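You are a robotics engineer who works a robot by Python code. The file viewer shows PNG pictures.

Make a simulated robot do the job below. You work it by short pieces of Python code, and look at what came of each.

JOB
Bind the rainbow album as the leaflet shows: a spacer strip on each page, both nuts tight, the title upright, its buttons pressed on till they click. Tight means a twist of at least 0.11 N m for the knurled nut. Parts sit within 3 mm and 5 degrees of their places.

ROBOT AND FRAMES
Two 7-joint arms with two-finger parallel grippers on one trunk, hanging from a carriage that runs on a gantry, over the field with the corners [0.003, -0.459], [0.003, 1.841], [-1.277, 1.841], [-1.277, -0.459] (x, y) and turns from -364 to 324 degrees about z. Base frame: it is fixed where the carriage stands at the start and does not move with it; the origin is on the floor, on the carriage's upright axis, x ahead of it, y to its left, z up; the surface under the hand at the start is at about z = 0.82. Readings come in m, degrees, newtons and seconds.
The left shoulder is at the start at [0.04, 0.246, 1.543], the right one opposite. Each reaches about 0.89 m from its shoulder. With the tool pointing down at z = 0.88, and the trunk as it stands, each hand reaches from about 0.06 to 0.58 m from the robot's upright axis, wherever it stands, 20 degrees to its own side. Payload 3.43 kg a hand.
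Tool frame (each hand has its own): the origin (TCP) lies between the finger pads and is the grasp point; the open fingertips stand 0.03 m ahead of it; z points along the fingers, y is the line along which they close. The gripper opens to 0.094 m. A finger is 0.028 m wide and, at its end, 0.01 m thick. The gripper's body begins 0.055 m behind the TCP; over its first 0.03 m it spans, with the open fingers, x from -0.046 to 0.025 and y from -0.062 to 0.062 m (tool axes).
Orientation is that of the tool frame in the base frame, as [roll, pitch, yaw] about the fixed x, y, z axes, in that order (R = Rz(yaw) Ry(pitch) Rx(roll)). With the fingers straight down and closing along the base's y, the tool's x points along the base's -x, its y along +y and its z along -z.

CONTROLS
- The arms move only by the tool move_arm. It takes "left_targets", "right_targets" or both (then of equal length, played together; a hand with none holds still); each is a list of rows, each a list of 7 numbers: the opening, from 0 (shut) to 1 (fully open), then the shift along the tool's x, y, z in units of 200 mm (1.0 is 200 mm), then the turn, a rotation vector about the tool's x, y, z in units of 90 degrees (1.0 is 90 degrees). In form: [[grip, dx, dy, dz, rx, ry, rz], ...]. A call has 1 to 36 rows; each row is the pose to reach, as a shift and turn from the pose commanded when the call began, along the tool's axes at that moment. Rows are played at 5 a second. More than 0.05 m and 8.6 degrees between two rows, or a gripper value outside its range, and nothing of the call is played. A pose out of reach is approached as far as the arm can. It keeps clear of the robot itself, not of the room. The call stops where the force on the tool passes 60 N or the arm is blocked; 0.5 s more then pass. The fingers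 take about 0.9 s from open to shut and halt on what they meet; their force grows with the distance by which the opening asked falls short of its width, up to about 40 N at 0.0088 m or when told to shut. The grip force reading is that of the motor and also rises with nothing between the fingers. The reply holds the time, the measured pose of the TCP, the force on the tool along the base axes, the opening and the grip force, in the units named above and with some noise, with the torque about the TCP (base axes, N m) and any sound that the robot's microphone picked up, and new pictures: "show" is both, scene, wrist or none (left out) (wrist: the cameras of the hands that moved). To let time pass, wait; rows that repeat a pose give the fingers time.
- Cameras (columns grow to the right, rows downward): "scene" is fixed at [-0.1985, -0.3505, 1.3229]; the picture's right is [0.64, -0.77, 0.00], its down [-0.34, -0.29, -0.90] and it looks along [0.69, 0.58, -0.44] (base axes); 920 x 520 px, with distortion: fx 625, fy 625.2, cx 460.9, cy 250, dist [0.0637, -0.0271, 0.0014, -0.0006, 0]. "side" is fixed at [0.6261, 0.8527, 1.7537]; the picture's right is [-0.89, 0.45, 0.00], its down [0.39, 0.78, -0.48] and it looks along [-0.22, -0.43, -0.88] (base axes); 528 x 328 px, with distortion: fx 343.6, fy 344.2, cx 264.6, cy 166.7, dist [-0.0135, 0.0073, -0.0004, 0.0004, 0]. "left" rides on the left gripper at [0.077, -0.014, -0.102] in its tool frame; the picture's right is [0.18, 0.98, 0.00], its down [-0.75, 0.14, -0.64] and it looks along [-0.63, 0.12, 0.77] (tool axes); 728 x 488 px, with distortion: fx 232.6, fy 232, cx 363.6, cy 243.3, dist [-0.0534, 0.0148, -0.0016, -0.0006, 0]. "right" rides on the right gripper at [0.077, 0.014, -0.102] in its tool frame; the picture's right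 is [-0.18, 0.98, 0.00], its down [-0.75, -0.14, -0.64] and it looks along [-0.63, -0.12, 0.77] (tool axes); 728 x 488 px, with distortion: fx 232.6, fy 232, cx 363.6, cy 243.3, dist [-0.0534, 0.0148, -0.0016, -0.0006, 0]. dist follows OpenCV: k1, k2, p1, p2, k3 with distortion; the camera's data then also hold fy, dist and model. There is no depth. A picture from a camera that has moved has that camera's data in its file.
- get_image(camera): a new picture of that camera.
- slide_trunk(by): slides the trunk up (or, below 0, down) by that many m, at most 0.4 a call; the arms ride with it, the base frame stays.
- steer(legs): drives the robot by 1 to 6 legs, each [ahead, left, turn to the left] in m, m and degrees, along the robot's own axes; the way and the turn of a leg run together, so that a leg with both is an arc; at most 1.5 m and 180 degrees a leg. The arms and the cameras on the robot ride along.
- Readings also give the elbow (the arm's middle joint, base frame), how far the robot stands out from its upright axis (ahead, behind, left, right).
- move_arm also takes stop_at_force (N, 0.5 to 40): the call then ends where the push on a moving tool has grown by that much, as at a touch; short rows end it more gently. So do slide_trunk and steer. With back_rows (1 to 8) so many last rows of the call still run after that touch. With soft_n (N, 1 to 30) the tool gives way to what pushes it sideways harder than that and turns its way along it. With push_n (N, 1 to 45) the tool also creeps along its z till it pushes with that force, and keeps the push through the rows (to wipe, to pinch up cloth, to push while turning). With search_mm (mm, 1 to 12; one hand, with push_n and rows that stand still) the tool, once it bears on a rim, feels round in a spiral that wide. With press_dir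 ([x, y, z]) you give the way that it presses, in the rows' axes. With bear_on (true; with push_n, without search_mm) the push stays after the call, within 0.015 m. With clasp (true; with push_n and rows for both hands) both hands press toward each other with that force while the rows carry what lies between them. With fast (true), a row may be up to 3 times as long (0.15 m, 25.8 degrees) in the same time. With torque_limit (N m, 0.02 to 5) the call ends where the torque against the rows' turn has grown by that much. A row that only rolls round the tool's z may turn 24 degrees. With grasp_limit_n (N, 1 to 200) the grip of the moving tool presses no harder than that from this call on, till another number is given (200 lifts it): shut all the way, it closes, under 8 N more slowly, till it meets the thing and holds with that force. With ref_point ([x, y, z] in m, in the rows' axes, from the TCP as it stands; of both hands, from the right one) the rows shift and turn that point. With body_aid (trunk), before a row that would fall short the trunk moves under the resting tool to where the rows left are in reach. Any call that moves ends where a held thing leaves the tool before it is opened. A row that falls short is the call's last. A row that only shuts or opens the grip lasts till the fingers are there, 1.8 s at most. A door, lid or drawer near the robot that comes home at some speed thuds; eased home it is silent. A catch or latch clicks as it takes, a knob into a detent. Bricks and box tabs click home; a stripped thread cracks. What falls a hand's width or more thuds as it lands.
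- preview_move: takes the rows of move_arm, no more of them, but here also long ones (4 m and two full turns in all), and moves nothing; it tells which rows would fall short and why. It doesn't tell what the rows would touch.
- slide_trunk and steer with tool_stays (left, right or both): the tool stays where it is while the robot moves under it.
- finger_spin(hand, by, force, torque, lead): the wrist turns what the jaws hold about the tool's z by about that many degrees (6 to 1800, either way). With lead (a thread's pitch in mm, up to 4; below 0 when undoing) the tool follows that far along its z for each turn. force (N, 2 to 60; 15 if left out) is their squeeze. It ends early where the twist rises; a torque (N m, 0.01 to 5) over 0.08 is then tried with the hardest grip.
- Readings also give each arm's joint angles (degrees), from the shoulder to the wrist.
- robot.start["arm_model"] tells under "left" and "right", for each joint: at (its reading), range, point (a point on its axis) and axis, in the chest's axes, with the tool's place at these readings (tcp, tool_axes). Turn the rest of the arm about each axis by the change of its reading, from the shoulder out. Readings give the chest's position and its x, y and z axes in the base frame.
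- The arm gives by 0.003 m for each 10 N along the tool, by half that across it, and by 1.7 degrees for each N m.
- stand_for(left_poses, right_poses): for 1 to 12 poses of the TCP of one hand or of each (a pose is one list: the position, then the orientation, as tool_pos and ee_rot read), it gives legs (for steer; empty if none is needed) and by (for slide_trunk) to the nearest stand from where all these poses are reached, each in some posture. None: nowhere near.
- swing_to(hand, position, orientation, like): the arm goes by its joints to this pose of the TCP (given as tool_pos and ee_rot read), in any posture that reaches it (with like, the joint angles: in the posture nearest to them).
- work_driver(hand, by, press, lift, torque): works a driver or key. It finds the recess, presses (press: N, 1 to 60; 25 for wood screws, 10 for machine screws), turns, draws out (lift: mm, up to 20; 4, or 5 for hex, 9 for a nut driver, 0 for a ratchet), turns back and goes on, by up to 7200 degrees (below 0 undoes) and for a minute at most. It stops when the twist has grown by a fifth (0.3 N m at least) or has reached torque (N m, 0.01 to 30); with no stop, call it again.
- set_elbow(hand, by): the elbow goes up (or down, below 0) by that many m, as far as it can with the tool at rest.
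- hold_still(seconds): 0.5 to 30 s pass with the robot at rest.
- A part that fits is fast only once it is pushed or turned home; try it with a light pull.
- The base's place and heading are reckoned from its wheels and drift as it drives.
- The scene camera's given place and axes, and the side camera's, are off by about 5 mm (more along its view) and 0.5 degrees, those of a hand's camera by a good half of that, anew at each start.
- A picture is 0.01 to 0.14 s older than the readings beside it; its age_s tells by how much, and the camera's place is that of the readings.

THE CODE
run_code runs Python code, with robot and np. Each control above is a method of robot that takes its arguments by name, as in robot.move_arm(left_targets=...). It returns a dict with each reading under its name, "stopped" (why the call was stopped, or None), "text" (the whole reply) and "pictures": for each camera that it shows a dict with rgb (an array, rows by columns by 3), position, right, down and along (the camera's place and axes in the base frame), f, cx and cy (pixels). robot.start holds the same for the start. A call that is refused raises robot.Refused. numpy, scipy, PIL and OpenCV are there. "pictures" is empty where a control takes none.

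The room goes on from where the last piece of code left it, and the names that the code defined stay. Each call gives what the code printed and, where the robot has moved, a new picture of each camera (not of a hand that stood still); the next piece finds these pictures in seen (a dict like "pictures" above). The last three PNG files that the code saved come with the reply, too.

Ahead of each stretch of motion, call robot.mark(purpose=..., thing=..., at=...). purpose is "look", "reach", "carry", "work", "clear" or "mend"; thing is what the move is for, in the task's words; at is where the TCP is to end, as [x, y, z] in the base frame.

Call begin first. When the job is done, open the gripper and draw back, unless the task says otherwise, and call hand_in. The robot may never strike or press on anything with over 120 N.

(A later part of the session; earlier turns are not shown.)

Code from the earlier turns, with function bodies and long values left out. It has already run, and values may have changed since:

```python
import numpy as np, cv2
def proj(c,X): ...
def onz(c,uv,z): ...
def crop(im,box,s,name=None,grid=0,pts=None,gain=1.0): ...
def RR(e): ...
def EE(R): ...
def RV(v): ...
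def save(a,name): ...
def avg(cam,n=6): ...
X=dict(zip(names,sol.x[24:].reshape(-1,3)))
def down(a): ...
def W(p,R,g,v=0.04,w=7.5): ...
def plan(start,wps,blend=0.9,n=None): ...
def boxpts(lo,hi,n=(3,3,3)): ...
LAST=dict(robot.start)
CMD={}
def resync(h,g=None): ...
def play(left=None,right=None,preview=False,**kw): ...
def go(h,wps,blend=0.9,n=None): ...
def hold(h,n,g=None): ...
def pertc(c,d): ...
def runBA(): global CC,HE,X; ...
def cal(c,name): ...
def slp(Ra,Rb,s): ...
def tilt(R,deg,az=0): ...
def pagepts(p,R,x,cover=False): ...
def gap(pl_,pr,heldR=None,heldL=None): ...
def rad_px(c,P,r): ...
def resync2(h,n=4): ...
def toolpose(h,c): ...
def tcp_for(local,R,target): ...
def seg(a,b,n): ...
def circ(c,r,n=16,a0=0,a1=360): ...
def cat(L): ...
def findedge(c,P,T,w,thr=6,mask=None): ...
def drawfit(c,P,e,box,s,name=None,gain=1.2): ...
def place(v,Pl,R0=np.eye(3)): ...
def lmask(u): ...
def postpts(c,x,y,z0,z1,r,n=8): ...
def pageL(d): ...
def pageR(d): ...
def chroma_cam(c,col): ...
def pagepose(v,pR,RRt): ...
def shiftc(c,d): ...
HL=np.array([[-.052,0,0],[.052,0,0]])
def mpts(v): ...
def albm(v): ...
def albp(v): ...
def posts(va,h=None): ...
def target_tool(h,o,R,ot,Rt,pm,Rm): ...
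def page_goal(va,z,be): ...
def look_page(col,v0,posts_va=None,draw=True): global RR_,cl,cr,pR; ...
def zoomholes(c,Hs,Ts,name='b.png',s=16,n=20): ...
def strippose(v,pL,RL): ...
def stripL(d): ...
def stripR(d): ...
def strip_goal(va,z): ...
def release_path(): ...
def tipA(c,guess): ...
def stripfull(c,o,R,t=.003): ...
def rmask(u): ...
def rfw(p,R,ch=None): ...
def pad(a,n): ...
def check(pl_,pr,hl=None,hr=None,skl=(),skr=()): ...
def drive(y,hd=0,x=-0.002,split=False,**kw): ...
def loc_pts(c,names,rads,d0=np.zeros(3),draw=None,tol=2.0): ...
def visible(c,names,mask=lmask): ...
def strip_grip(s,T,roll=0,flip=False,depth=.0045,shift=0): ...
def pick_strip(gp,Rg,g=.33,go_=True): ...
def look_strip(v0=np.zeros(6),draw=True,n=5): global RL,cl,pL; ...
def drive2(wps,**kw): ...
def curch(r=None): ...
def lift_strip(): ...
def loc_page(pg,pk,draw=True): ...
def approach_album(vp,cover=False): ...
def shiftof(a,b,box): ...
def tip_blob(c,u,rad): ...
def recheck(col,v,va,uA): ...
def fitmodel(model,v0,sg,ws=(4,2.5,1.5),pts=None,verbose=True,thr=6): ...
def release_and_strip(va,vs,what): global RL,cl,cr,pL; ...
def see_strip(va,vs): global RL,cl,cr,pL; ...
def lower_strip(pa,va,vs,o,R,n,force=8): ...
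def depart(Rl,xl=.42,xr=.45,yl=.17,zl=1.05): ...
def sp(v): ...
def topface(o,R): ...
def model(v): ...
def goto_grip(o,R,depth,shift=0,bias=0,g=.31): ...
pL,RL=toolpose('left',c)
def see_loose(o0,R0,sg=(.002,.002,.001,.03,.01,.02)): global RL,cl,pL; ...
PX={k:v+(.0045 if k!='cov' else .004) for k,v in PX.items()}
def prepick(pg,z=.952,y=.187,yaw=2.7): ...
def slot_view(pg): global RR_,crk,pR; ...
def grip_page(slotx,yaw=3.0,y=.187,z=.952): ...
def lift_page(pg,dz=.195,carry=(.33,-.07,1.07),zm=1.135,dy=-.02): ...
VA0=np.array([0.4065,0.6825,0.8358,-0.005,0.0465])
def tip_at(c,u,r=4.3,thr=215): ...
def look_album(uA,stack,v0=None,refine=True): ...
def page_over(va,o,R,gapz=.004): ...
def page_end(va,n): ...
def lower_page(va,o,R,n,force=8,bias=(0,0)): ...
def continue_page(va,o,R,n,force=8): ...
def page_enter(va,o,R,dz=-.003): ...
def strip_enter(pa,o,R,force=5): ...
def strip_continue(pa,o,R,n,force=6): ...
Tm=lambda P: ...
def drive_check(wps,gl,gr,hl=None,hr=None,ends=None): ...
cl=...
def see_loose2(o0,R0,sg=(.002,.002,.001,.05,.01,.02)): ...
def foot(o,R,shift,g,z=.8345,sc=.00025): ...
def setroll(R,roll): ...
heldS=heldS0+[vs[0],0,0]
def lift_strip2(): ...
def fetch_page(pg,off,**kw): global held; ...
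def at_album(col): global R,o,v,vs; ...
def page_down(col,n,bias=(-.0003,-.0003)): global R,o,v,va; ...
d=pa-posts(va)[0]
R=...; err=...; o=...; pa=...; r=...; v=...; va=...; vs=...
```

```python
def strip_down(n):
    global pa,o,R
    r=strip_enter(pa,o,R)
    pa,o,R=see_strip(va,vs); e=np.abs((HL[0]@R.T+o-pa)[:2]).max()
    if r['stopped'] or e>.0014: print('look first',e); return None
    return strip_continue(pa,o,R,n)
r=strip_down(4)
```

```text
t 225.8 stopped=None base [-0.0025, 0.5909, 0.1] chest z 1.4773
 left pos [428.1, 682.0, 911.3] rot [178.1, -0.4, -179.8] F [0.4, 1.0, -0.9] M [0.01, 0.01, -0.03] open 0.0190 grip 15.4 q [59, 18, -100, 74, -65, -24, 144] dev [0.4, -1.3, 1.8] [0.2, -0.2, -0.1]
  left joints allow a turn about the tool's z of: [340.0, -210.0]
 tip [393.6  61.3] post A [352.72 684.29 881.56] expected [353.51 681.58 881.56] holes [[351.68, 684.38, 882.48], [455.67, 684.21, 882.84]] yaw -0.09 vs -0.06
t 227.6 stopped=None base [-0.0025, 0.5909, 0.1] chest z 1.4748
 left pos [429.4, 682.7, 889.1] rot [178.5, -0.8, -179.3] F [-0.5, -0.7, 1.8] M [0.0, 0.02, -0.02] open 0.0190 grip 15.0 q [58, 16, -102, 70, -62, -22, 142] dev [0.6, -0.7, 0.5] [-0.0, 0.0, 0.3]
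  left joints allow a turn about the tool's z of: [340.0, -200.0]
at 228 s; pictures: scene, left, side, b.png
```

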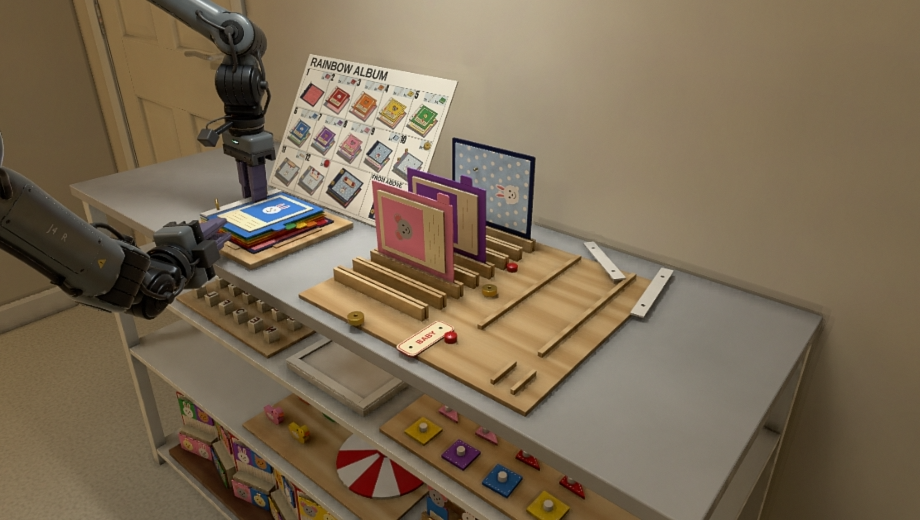

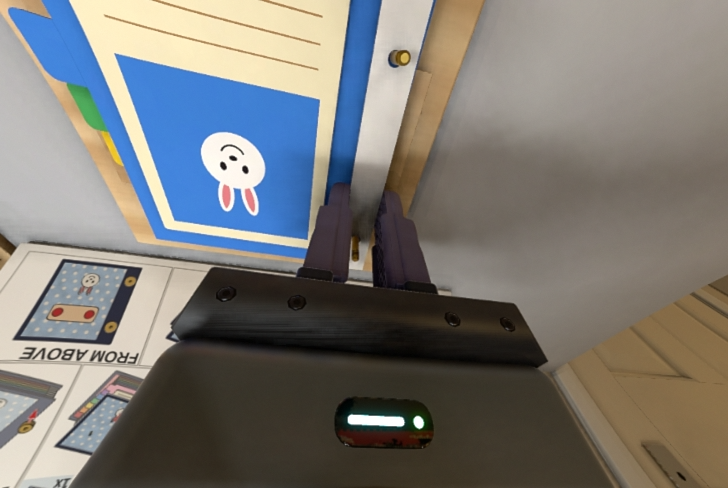

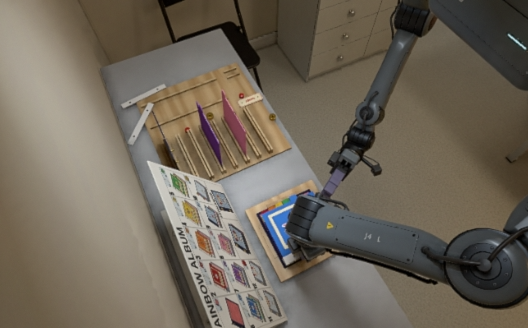

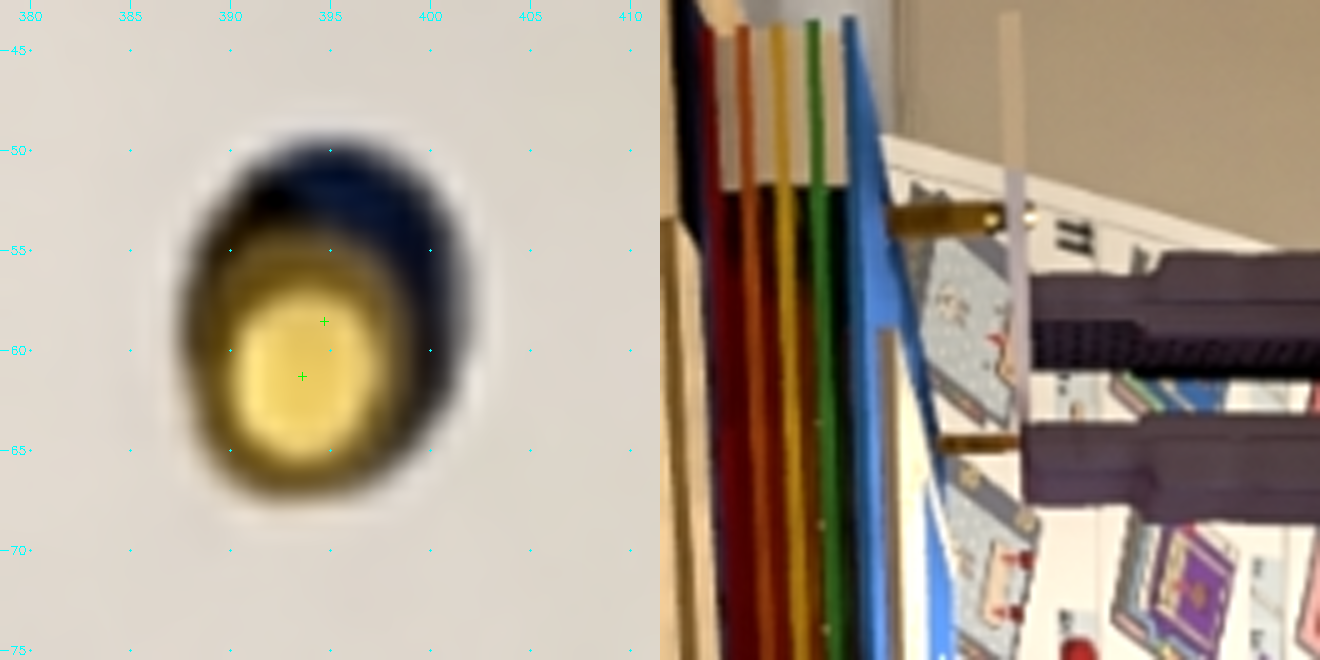

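```python
pl_,pr=depart(Rl=tilt(down(76),10,76),xl=.46,xr=.45,yl=.43,zl=1.065)
ok=check(pl_,pr,skl=('album','board'),skr=('album','board'))
WPS=[(-.035,.10,0),(-.002,-.13,-30)]
dc=drive_check(WPS,.34,.25,ends={'left':pl_[-1][:2],'right':pr[-1][:2]}); print(dc)
if ok and min(d[0] for d in dc.values())>25:
    robot.mark(purpose='clear',thing='spacer strip on the blue page',at=pl_[-1][0].tolist())
    r=play(left=pl_,right=pr); print(LAST['stands out'],LAST['right_elbow'])
    save(np.hstack([crop(robot.get_image(camera='scene')['pictures']['scene']['rgb'],(180,150,360,280),5)]),'b.png')
    if r['stopped'] is None and LAST['stands out'][3]<.64:
        robot.mark(purpose='reach',thing='spacer strip for the purple page',at=[.672,.041,.859])
        drive2(WPS)
        cl=cal(avg('left',5),'left')
        names=visible(cl,['s6a','s6b','s7a','s7b']); print(names)
        T,_=loc_pts(cl,names,[.00325]*len(names))
        save(crop(cl['rgb'],(250,0,610,300),3,pts=proj(cl,T([X[k] for k in names]))),'a.png')
```

```text
left     20 err 0@0 lim 14@4 arm 145leaf@0 body 102leaf@0 fin 38table@0 [90, 59, -117, 95, -66, -12, 22] [0.24 1.11 1.46]
right    16 err 0@0 lim 28@9 arm 121table@0 body 37table@0 fin 45table@0 [9, 59, -33, 104, -37, 12, 37] [0.09 0.06 1.29]
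gap 104 every row is in reach
{'left': (43, 'pur'), 'right': (52, 'pin')}
t 232.1 stopped=None base [-0.0025, 0.5909, 0.1] chest z 1.4745
 left pos [460.4, 1016.7, 1065.8] rot [179.9, -9.8, 76.3] F [-0.3, -0.4, 0.6] M [0.0, 0.02, -0.03] open 0.0315 grip 0.0 q [90, 59, -117, 95, -66, -11, 22] dev [0.6, -0.8, 0.8] [-0.2, -0.0, 0.3]
 right pos [448.9, 367.5, 1075.1] rot [179.6, 60.1, -115.3] F [-0.8, 0.1, -0.4] M [0.02, 0.0, 0.0] open 0.0230 grip 0.0 q [7, 58, -30, 103, -39, 12, 36] dev [-0.9, 0.0, 0.1] [0.2, 0.1, 0.1]
  left joints allow a turn about the tool's z of: [200.0, -150.0]
  right joints allow a turn about the tool's z of: [150.0, -220.0]
[0.516, 0.094, 0.6, 0.607] [0.0875, 0.0625, 1.2897]
t 236.7 stopped=None base [-0.0058, -0.1286, -30.2] chest z 1.4754
 left pos [608.6, 11.4, 1065.7] rot [180.0, -9.8, 46.1] F [0.0, 0.2, 0.1] M [0.04, -0.01, 0.0] open 0.0315 grip 0.1 q [90, 59, -117, 95, -66, -12, 22] dev [0.0, 0.0, 0.4] [0.0, 0.0, 0.0]
 right pos [270.4, -544.9, 1075.2] rot [179.7, 60.1, -145.6] F [0.5, 1.6, 0.6] M [0.01, 0.0, 0.01] open 0.0230 grip 0.0 q [7, 58, -30, 103, -39, 12, 36] dev [0.0, 0.0, 0.4] [0.0, 0.0, 0.0]
['s6a', 's6b', 's7a']
 loc [2.4 3.7] yaw 0.56 {'s6a': [-0.2, -0.4], 's6b': [0.4, 0.0], 's7a': [-0.1, 0.7]}
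at 237 s; pictures: scene, right, left, side, b.png, a.png
```

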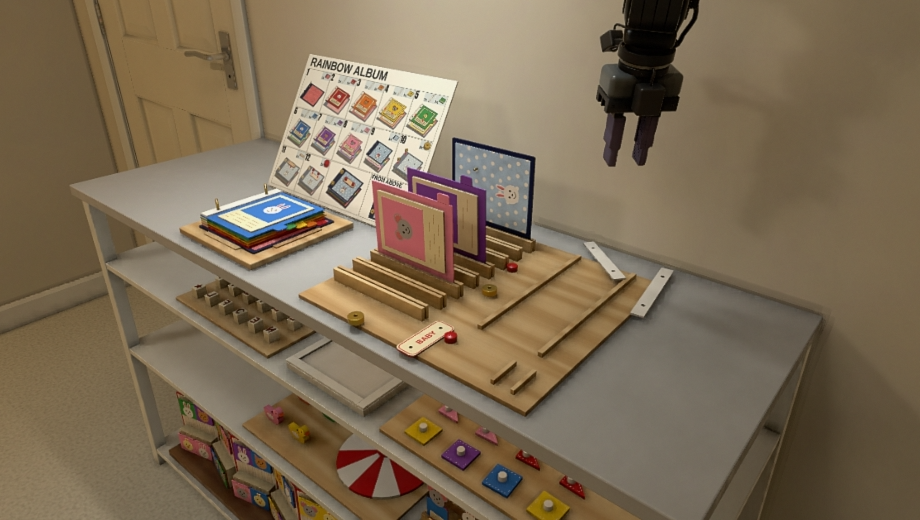

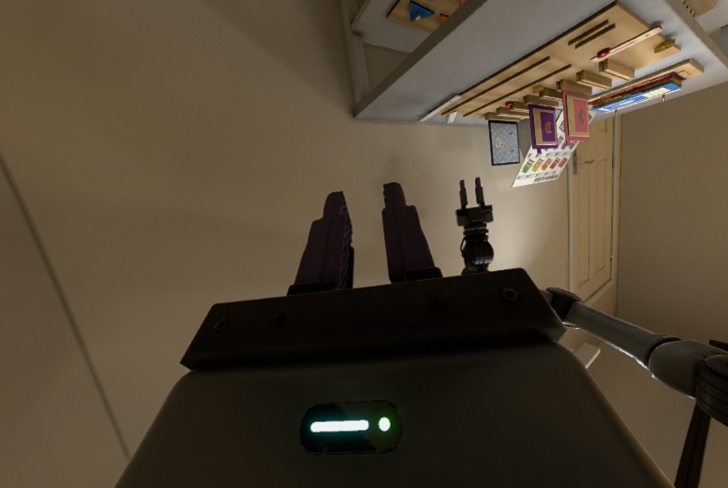

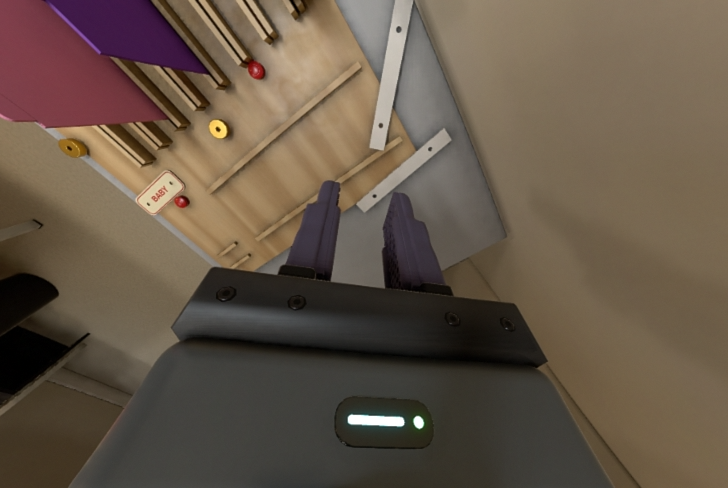

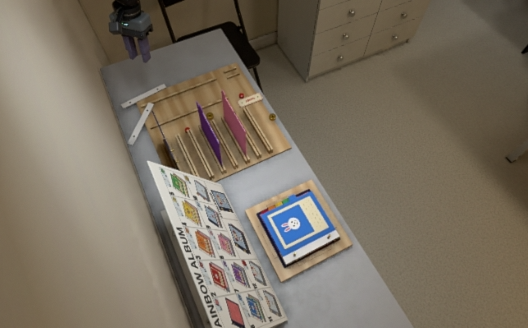

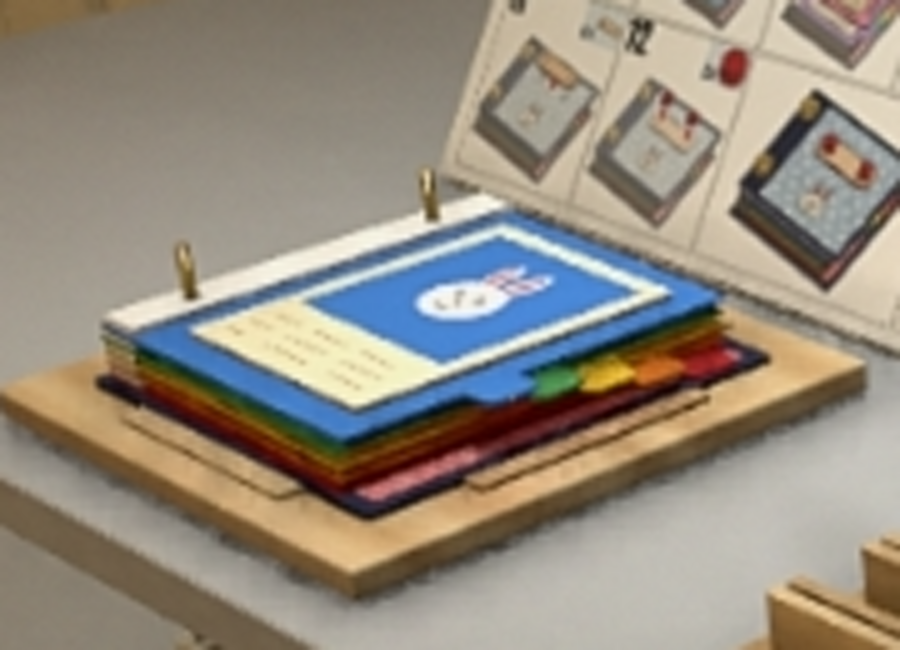

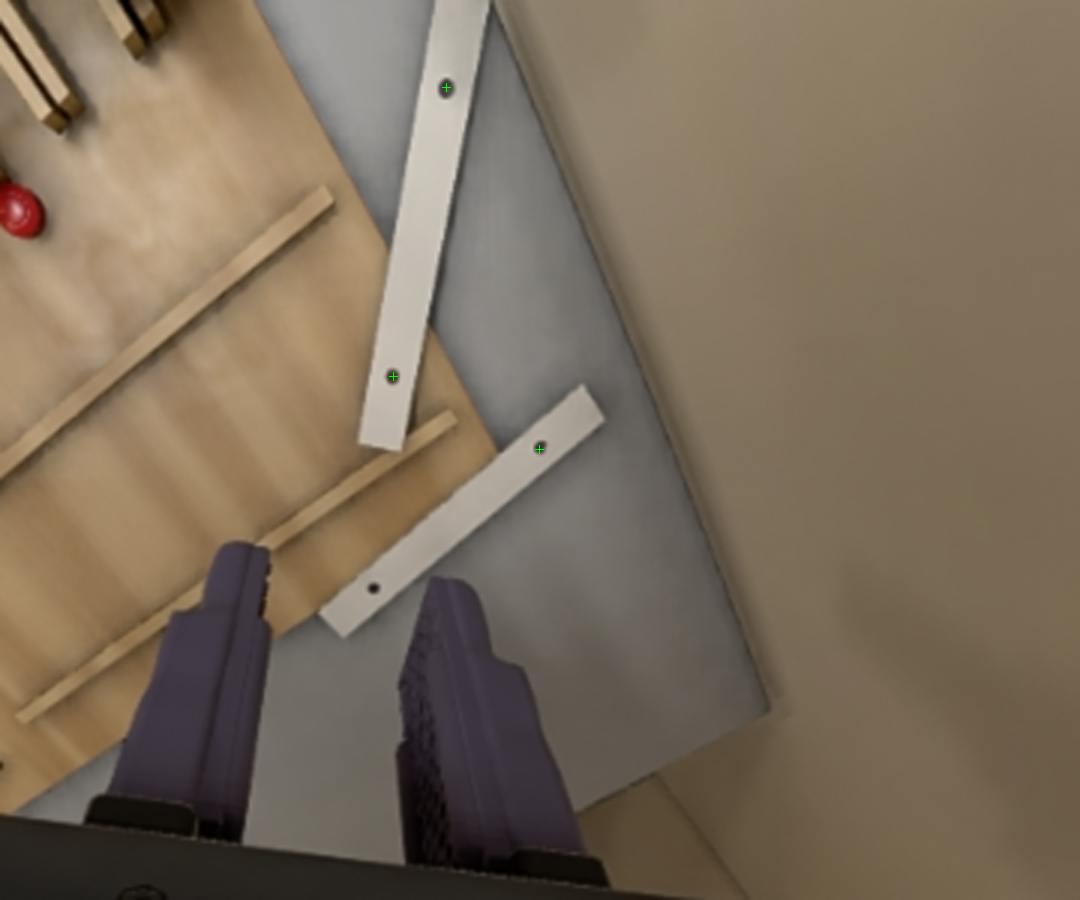

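```python
cr=cal(avg('right',3),'right')
def az_line(c,us):
    out=[]
    for u in us:
        for z in (0.,3.):
            P=onz(c,np.array(u,float),z)[0]; d=P-c['position']
            if d@c['along']>0: out.append(d[:2]/np.linalg.norm(d[:2])); break
    return np.array(out)
dl=az_line(cl,[(250+658/3,776/3),(250+747/3,898/3)]); dr=az_line(cr,[(8,169),(60,290),(120,440)]); print(dl,dr,cl['position'],cr['position'])
A=np.array([dl.mean(0),-dr.mean(0)]).T; t=np.linalg.solve(A,cr['position'][:2]-cl['position'][:2]); print('corner',cl['position'][:2]+t[0]*dl.mean(0))
gp,Rg=strip_grip('s6',T,2,False,depth=0.030)
o6,R6=see_loose2(gp,Rg@np.diag([1,-1,-1.]))
save(np.hstack([foot(o6,R6,s,.30,z=.830) for s in (-.022,-.029)]),'a.png')
e=EE(R6); Rh=RR([0,-2.5,e[2]]); Rg=Rh@np.diag([1,-1,-1.]); gp=o6+R6[:,0]*-.028+Rh[:,2]*(.030-.0045); up=-Rg[:,2]; print(gp,EE(Rg))
p1=go('left',[W(gp+up*.08+[-.01,0,0],Rg,.30),W(gp+up*.018,Rg,.30,v=.025)],blend=.7)
print(check(p1+[(gp,Rg,.3)],None,skl=('tray','table')))
```

```text
[[ 0.1258 -0.9921]
 [ 0.1241 -0.9923]] [[ 0.8955 -0.445 ]
 [ 0.8938 -0.4484]
 [ 0.8909 -0.4543]] [0.6375 0.0634 1.1765] [ 0.1631 -0.6062  1.0584]
corner [ 0.7596 -0.9062]
 edges [67] of [74] median px 0.13
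[690.9  66.1 830.5] [-1.6  5.3 46.1]
[0.6708 0.0452 0.8585] [180.      -2.5     46.0871]
left     9 err 0@0 lim 21@0 arm 35wall@7 body 10wall@7 fin 53wall@8 [58, 36, -110, 34, -45, 11, -4] [0.45 0.09 1.31]
gap 553 every row is in reach
True
at 237 s; pictures: scene, side, a.png
```

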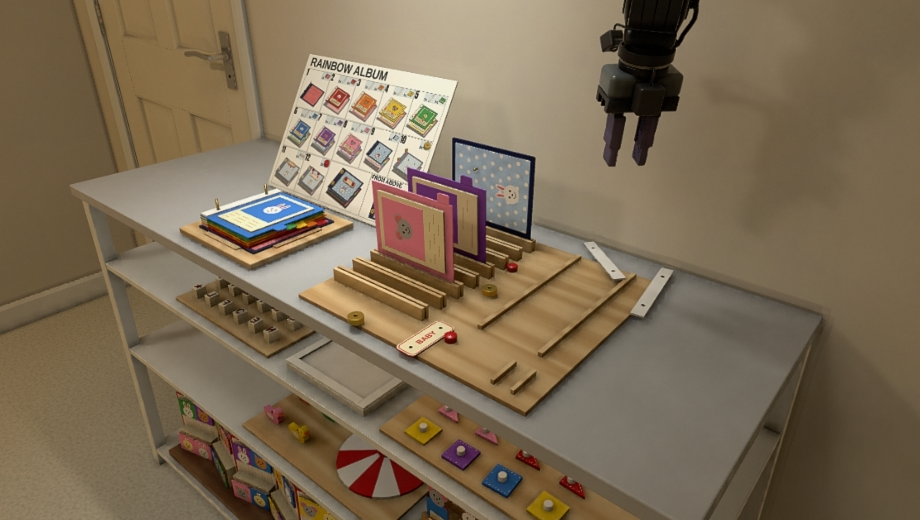

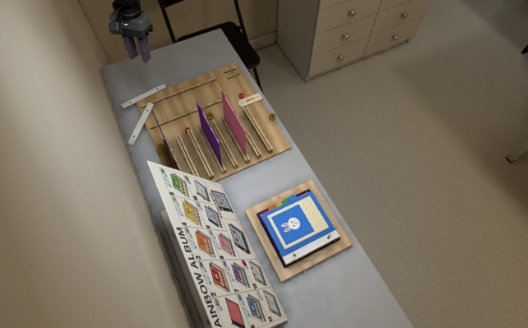

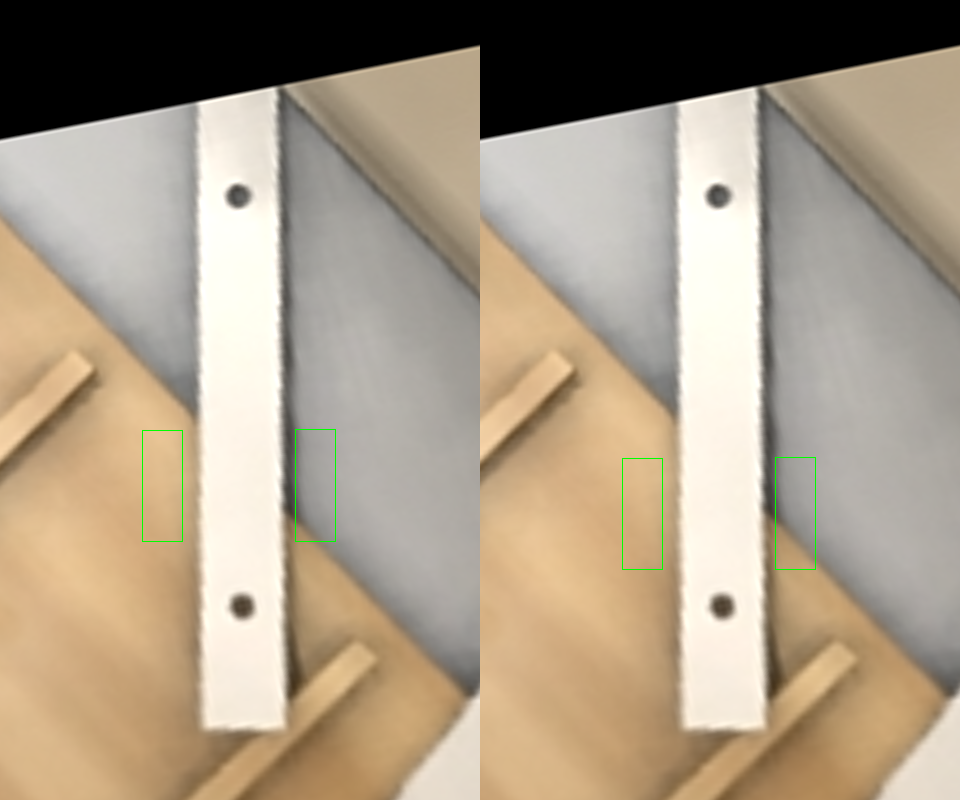

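```python
back=-R6[:,0]*.005
p1=go('left',[W(gp+up*.08+[-.015,-.005,0],Rg,.30),W(gp+up*.018+back,Rg,.30,v=.022)],blend=.7)
if check(p1+[(gp,Rg,.3)],None,skl=('tray','table')):
    play(left=p1); o6,R6=see_loose(o6,setroll(R6,0))
```

```text
left     9 err 0@0 lim 21@0 arm 35wall@8 body 10wall@8 fin 53wall@8 [58, 36, -110, 34, -45, 11, -4] [0.45 0.09 1.31]
gap 552 every row is in reach
t 239.1 stopped=None base [-0.0058, -0.129, -30.2] chest z 1.4766
 left pos [666.3, 39.7, 877.3] rot [-179.9, -2.6, 46.1] F [-0.8, -0.3, 0.5] M [0.03, 0.04, 0.01] open 0.0283 grip 0.1 q [64, 39, -121, 46, -41, 11, 5] dev [-0.5, -1.3, 0.3] [0.1, 0.0, 0.0]
  left joints allow a turn about the tool's z of: [190.0, -360.0]
 edges [56] of [74] median px 0.12
 strip [691.7  66.  831.3] [-2.1  5.  46.1] in tool [32.2  0.1 46.1]
at 239 s; pictures: scene, left, side, a.png
```

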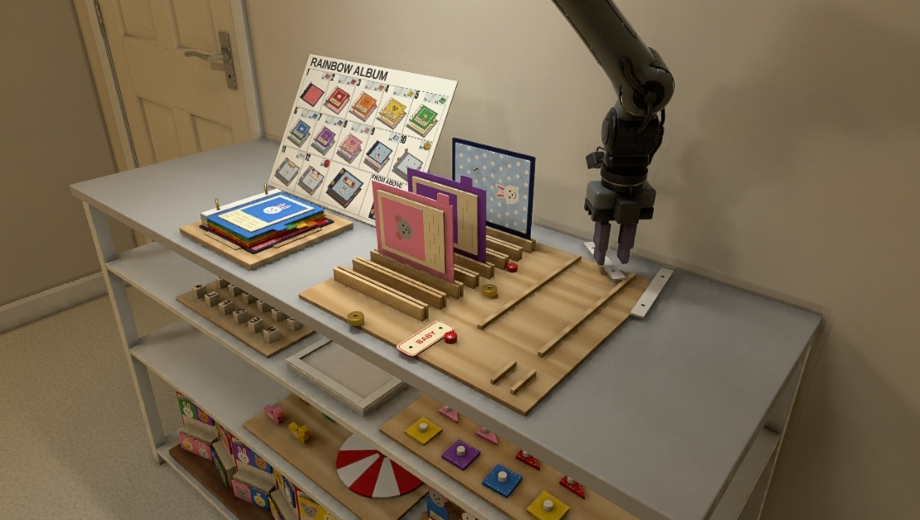

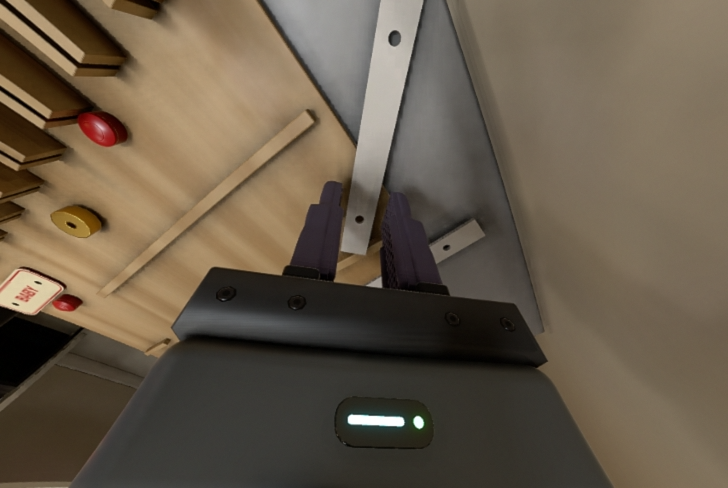

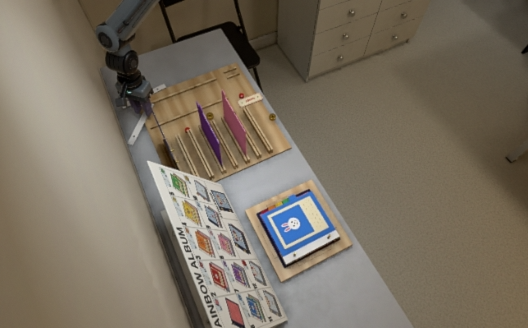

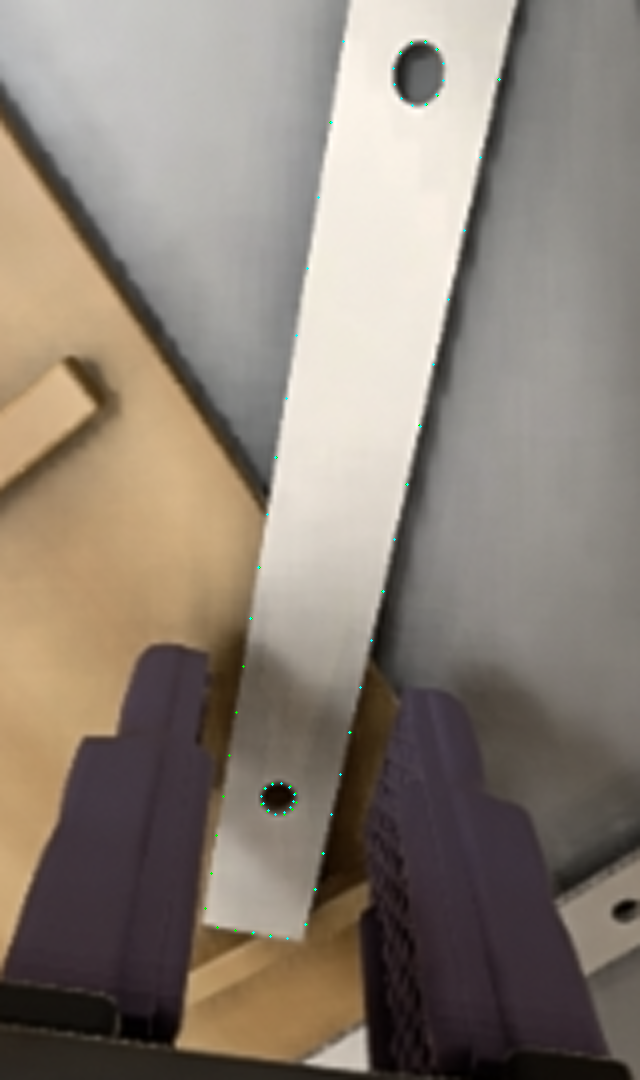

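```python
Rh=RR([-.5,-1.5,EE(R6)[2]])
r=goto_grip(o6+R6[:,0]*-.028,Rh,.0048,g=.30)
r=play(left=hold('left',1,.10),grasp_limit_n=18)
if r['left_opening']>.017: vs=look_strip(np.array([.028,-.0006,.003,0,np.radians(-6.5),0]))
```

```text
t 241.3 stopped=None base [-0.0058, -0.129, -30.2] chest z 1.4766
 left pos [671.9, 47.5, 860.4] rot [179.6, -1.6, 46.2] F [-0.1, -0.7, 0.1] M [-0.02, -0.01, 0.0] open 0.0283 grip 0.0 q [61, 36, -121, 38, -39, 16, 4] dev [0.7, 2.7, 0.4] [0.2, -0.1, 0.1]
  left joints allow a turn about the tool's z of: [190.0, -360.0]
t 242.7 stopped=None base [-0.0058, -0.129, -30.2] chest z 1.4766
 left pos [671.0, 45.1, 860.8] rot [179.7, -1.2, 46.1] F [0.4, 1.3, 1.0] M [0.03, 0.0, 0.0] open 0.0189 grip 15.1 q [61, 36, -121, 37, -39, 17, 4] dev [-0.2, 0.3, 0.8] [0.0, 0.2, 0.0]
  left_mean force: [-0.02, -0.12, 0.15]
  right_mean force: [-0.07, 0.09, 0.24]
  left joints allow a turn about the tool's z of: [190.0, -360.0]
 edges [55] of [69] median px 0.13
 strip in hand [26.5 -0.6  3.4] [-2.35 -6.21  0.16]
at 243 s; pictures: scene, left, side, a.png
```

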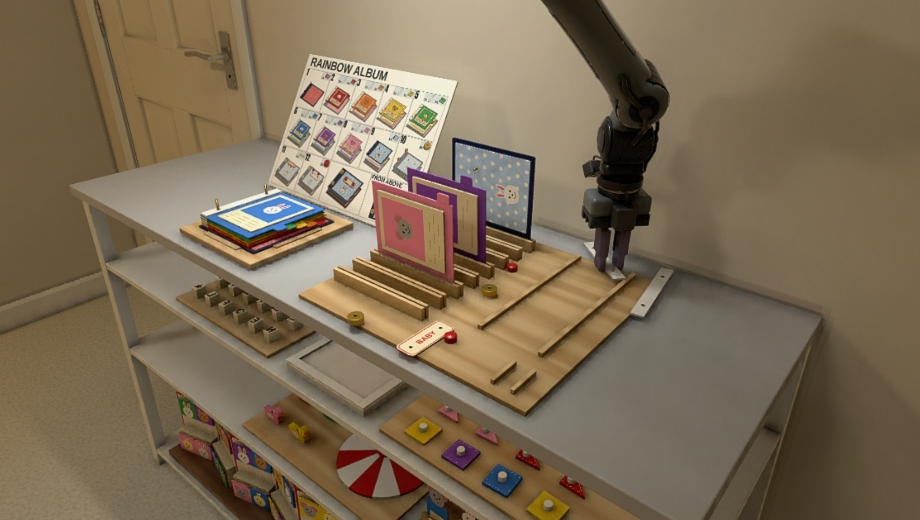

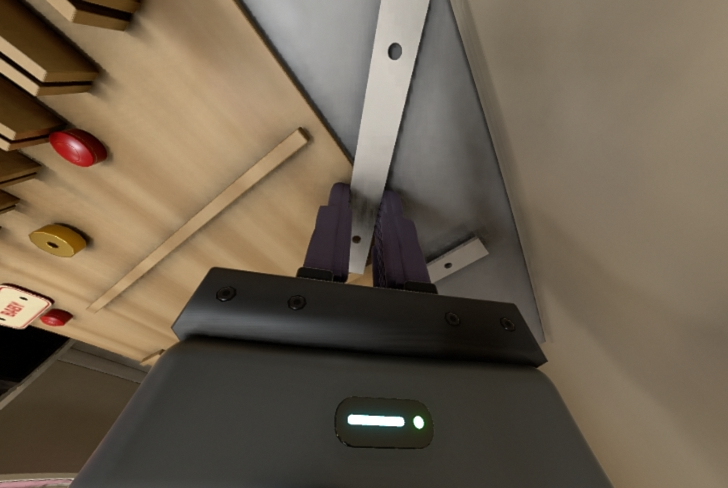

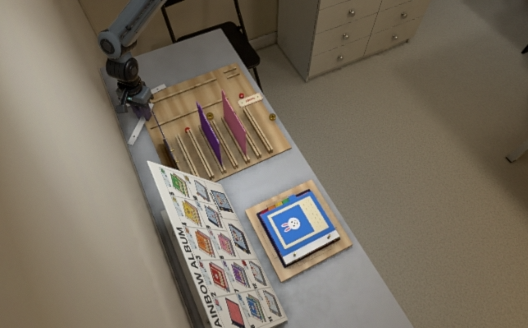

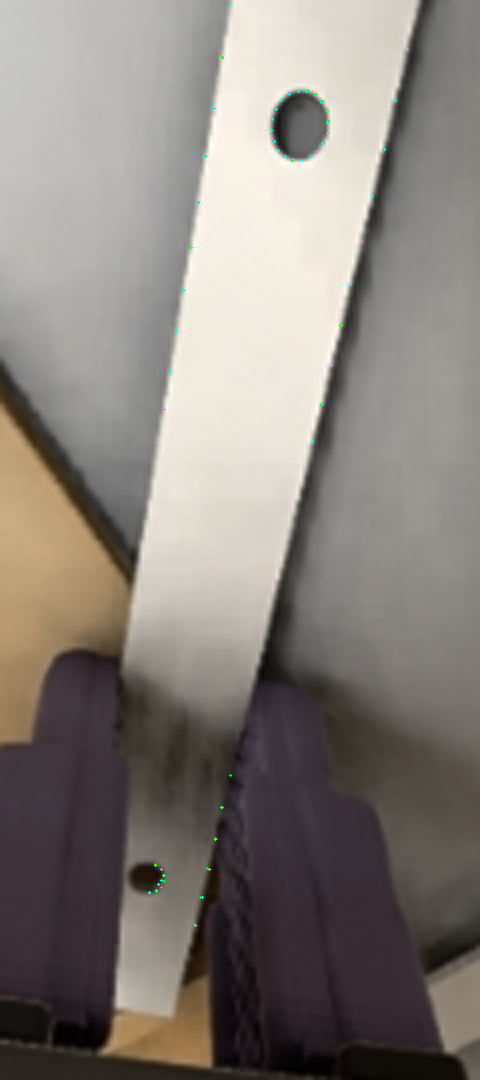

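```python
def set_held(vs):
    global heldS
    o,R=strippose(vs,np.zeros(3),np.eye(3)); heldS=boxpts([-.082,-.01,-.0032],[.082,.01,0],(9,2,2))@R.T+o
def fdepth(vs):
    o,R=strippose(vs,np.zeros(3),np.eye(3)); return max(-(np.array([sx*.014,0,.030])-o)@R[:,2] for sx in (1,-1))
def strip_continue(pa,o,R,n,force=6):
    tipz=va[2]+va[4]; Rt=RV([0,0,np.degrees(va[3])]); ot=pa+Rt@[.052,0,0]
    zend=va[2]+n*.0052+.002+.0016+max(fdepth(vs),.0025)
    L=[(o[2]-.0006,.001),(tipz-.009,.003),(zend,.006)] if zend<tipz-.011 else [(o[2]-.0006,.001),(zend,.003)]
    wps=[W(*target_tool('left',o,R,np.r_[ot[:2],z],Rt,pL,RL),0,v=vv,w=1.5) for z,vv in L]
    r=play(left=go('left',wps,blend=.3),stop_at_force=force)
    if r['stopped']: resync('left')
    return r
set_held(vs); print(fdepth(vs))
def lift_strip2():
    p0,R0=CMD['left']['p'],CMD['left']['R']; pe,Re=rfw([.405,.17,1.055],tilt(down(180),6))
    az0=EE(R0)[2]; hd=LAST['robot x, y, heading'][2]; az1=180+hd
    return plan(W(p0,R0,0),[W(p0+[-.006,-.002,.03],R0,0,v=.015),W(p0+[-.04,-.02,.085],R0,0),W(np.r_[.45*p0[:2]+.55*pe[:2]+[0,-.02],1.04],down(az0+.45*(az1-az0)),0),W(pe,Re,0)],blend=.7)
path=lift_strip2(); heldS_=heldS; ok=check(path[2:],None,heldS,skl=('tray','table','wall')) ; check(path,None,None,skl=('tray','table'))
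WPS=[(-.036,-.015,0),(-.002,.11,25)]
dc=drive_check(WPS,0.2,.25,hl=heldS,ends={'left':path[-1][:2],'right':(CMD['right']['p'],CMD['right']['R'])}); print(dc)
print([round((heldS@R_.T+p_)[:,0].max(),4) for p_,R_,g_ in path[:8]])
if ok and min(d[0] for d in dc.values())>15:
    robot.mark(purpose='carry',thing='spacer strip for the purple page',at=path[-1][0].tolist())
    r=play(left=path); vs=look_strip(vs)
    if r['stopped'] is None and abs(vs[0]-.0265)<.002 and LAST['left_opening']>.017 and fdepth(vs)>.003:
        robot.mark(purpose='reach',thing='purple page',at=[PX['pur'],.187,.952])
        drive2(WPS)
        pk=prepick('pur'); slot_view('pur')
```

```text
0.005547354003356262
left     18 err 0@0 lim 12@16 arm 116cov@0 body 70cov@1 fin 117slots@0 held 86cov@2 [77, 39, -103, 111, -71, -23, 160] [0.48 0.09 1.4 ]
gap 303 every row is in reach
left     20 err 0@0 lim 12@17 arm 35wall@0 body 10wall@0 fin 65wall@0 [76, 39, -103, 111, -72, -23, 160] [0.48 0.09 1.4 ]
gap 303 every row is in reach
{'left': (49, 'pin'), 'right': (84, 'pur')}
[np.float64(0.7522), np.float64(0.7485), np.float64(0.7386), np.float64(0.721), np.float64(0.6992), np.float64(0.6748), np.float64(0.649), np.float64(0.6224)]
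t 247.1 stopped=None base [-0.0058, -0.129, -30.2] chest z 1.4753
 left pos [429.4, -184.9, 1054.6] rot [180.0, 6.1, 149.6] F [0.0, 0.4, 0.5] M [-0.02, 0.01, 0.0] open 0.0189 grip 15.2 q [74, 40, -99, 112, -74, -24, 160] dev [0.7, -0.2, -0.4] [-0.1, -0.1, -0.1]
  left joints allow a turn about the tool's z of: [340.0, -10.0]
 edges [52] of [69] median px 0.11
 strip in hand [26.5 -0.7  3.4] [-1.76 -6.06  0.23]
t 250.5 stopped=None base [-0.0008, 0.1104, 23.9] chest z 1.4754
 left pos [301.6, 428.3, 1055.1] rot [-179.9, 6.1, -156.1] F [0.3, -0.7, -0.1] M [0.0, -0.02, 0.02] open 0.0189 grip 15.0 q [74, 40, -99, 112, -74, -24, 160] dev [0.0, 0.0, 0.4] [0.0, 0.0, 0.0]
 right pos [501.8, 89.7, 1075.1] rot [179.6, 60.2, -91.4] F [-0.3, -0.4, 0.1] M [0.0, 0.02, 0.0] open 0.0230 grip 0.0 q [7, 58, -30, 103, -39, 12, 36] dev [0.0, 0.0, 0.4] [0.0, 0.0, 0.0]
right    6 err 0@0 lim 42@1 arm 166pur@5 body 84pur@5 fin 10pur@5 [20, 43, -43, 79, -41, 16, 22] [ 0.32 -0.25  1.24]
gap 300 every row is in reach
t 251.9 stopped=None base [-0.0007, 0.1108, 23.9] chest z 1.4754
 right pos [520.5, 138.7, 980.4] rot [180.0, 60.2, -87.4] F [-0.6, 0.3, 0.5] M [0.01, -0.02, 0.0] open 0.0230 grip 0.0 q [19, 43, -41, 80, -42, 16, 21] dev [0.1, -0.7, 0.9] [0.2, 0.0, -0.1]
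  right joints allow a turn about the tool's z of: [180.0, -240.0]
centre x 0.5192 tool x 0.5187989876622466
at 252 s; pictures: scene, right, left, side, a.png
```

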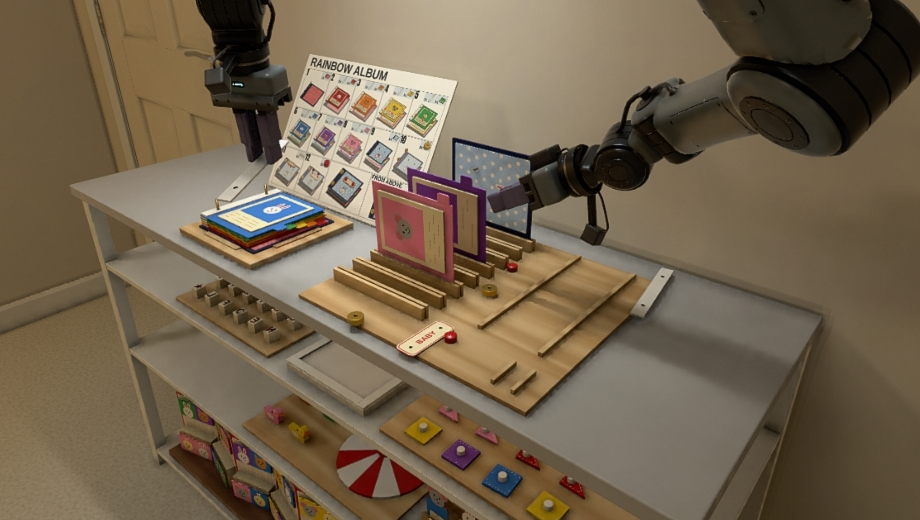

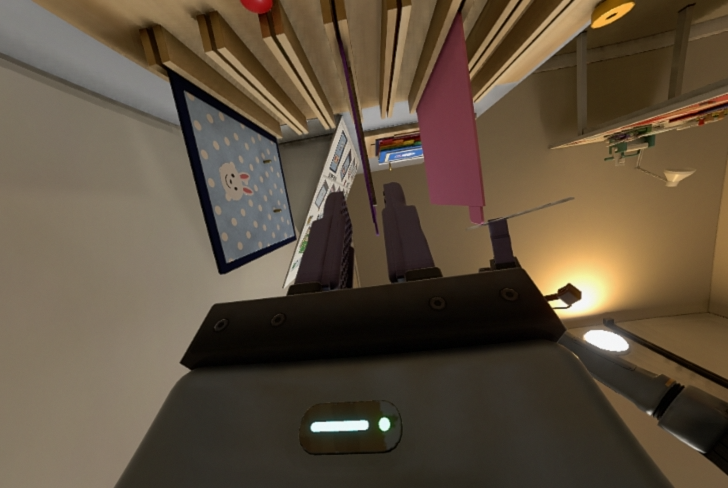

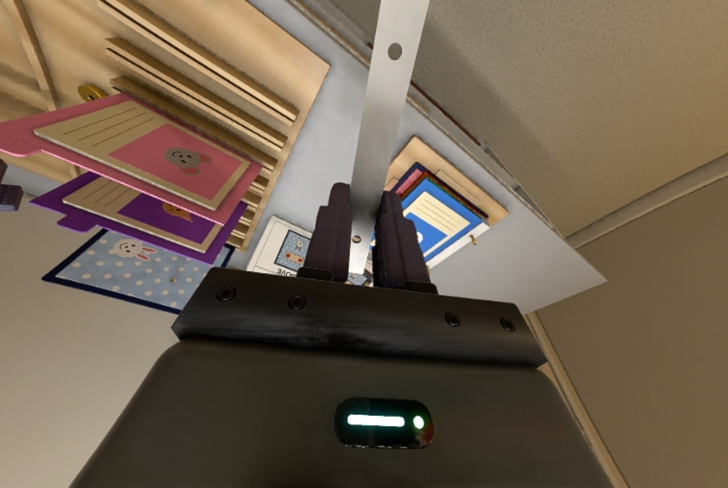

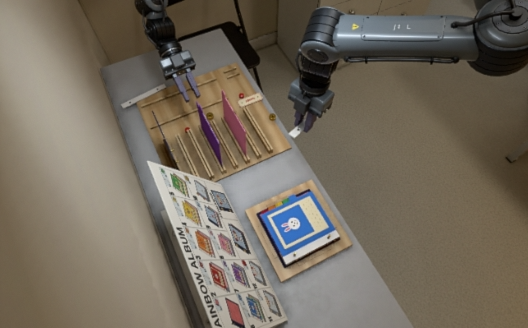

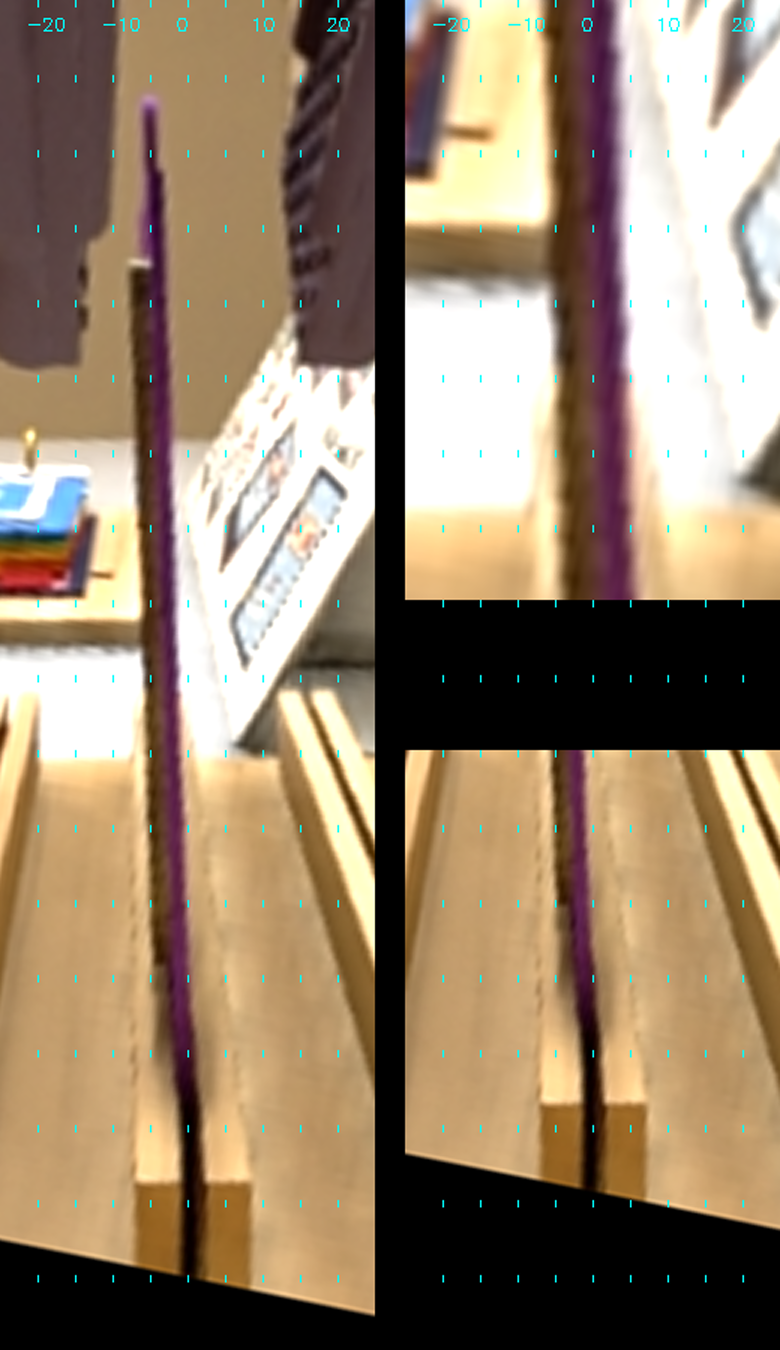

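```python
done=fetch_page('pur',0.)
if done: at_album('pur')
```

```text
t 253.8 stopped=None base [-0.0008, 0.1108, 23.9] chest z 1.4754
 right pos [520.4, 187.6, 951.8] rot [180.0, 59.9, -86.7] F [-0.8, 1.3, 0.4] M [0.03, 0.14, 0.08] open 0.0054 grip 40.4 q [24, 35, -45, 71, -42, 14, 18] dev [0.4, 0.0, -0.3] [-0.1, -0.0, 0.3]
  right joints allow a turn about the tool's z of: [200.0, -250.0]
right    22 err 0@0 lim 26@13 arm 136pin@0 body 47pin@0 fin 62pin@0 held 33pin@9 [-35, 20, -27, 115, 3, 14, 84] [ 0.03 -0.26  1.19]
gap 74 every row is in reach
True 22
t 258.6 stopped=None base [-0.0007, 0.1108, 23.9] chest z 1.4757
 right pos [329.7, 181.0, 1071.6] rot [90.6, 6.6, 143.7] F [0.8, 0.0, -0.7] M [-0.05, 0.02, -0.02] open 0.0051 grip 39.7 q [-37, 14, -21, 115, -4, 14, 80] dev [1.0, 0.4, 1.6] [-0.0, -0.0, -0.1]
  right joints allow a turn about the tool's z of: [100.0, -270.0]
t 261.7 stopped=None base [-0.0027, 0.5814, -0.6] chest z 1.4753
 left pos [403.9, 750.6, 1054.9] rot [180.0, 6.3, 179.8] F [0.7, -0.4, 0.1] M [0.02, 0.0, -0.01] open 0.0189 grip 15.4 q [74, 40, -99, 112, -74, -24, 160] dev [0.0, 0.0, 0.4] [0.0, 0.0, 0.0]
 right pos [330.5, 511.4, 1070.8] rot [90.6, 6.7, 119.7] F [-0.2, 0.0, -0.4] M [0.03, -0.01, -0.02] open 0.0051 grip 39.6 q [-37, 14, -21, 115, -4, 14, 80] dev [0.0, 0.0, 0.4] [0.0, 0.0, 0.0]
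left     7 err 0@0 lim 12@0 arm 194leaf@6 body 149leaf@6 fin 86album@6 held 75album@6 [65, 32, -103, 92, -64, -22, 147] [0.31 0.98 1.34]
right    7 err 0@0 lim 30@0 arm 89table@6 body 28board@6 fin 54album@6 held 54album@6 [-23, 9, -29, 77, 0, 36, 79] [-0.07  0.3   1.15]
gap 66 every row is in reach
t 264.1 stopped=None base [-0.0027, 0.5819, -0.6] chest z 1.4753
 left pos [408.8, 741.6, 951.5] rot [-179.9, 0.1, 179.9] F [-0.3, 0.1, -0.3] M [-0.01, 0.0, -0.02] open 0.0189 grip 15.5 q [65, 32, -103, 92, -64, -22, 147] dev [-0.2, -0.4, 0.5] [-0.1, -0.1, 0.1]
 right pos [324.3, 543.7, 910.4] rot [90.9, 7.3, 119.7] F [0.3, 0.4, 0.0] M [-0.01, 0.02, -0.03] open 0.0051 grip 40.0 q [-24, 7, -25, 78, -5, 36, 75] dev [0.8, 2.0, 0.4] [-0.1, -0.1, -0.1]
  left joints allow a turn about the tool's z of: [340.0, -30.0]
  right joints allow a turn about the tool's z of: [120.0, -300.0]
 edges [134, 32] of [144, 34] median px 0.11
 grip [ 4.6 -3.5  0.5] [-0.64  2.4  -0.49] [ 0.8 -0.2 -1.1] holes [[354.58, 654.89, 895.09], [458.57, 653.53, 895.76]] rpy [-7.45 -0.37 -0.75]
[285.3862  77.811 ]
at 264 s; pictures: scene, right, left, side, a.png, c.png
```

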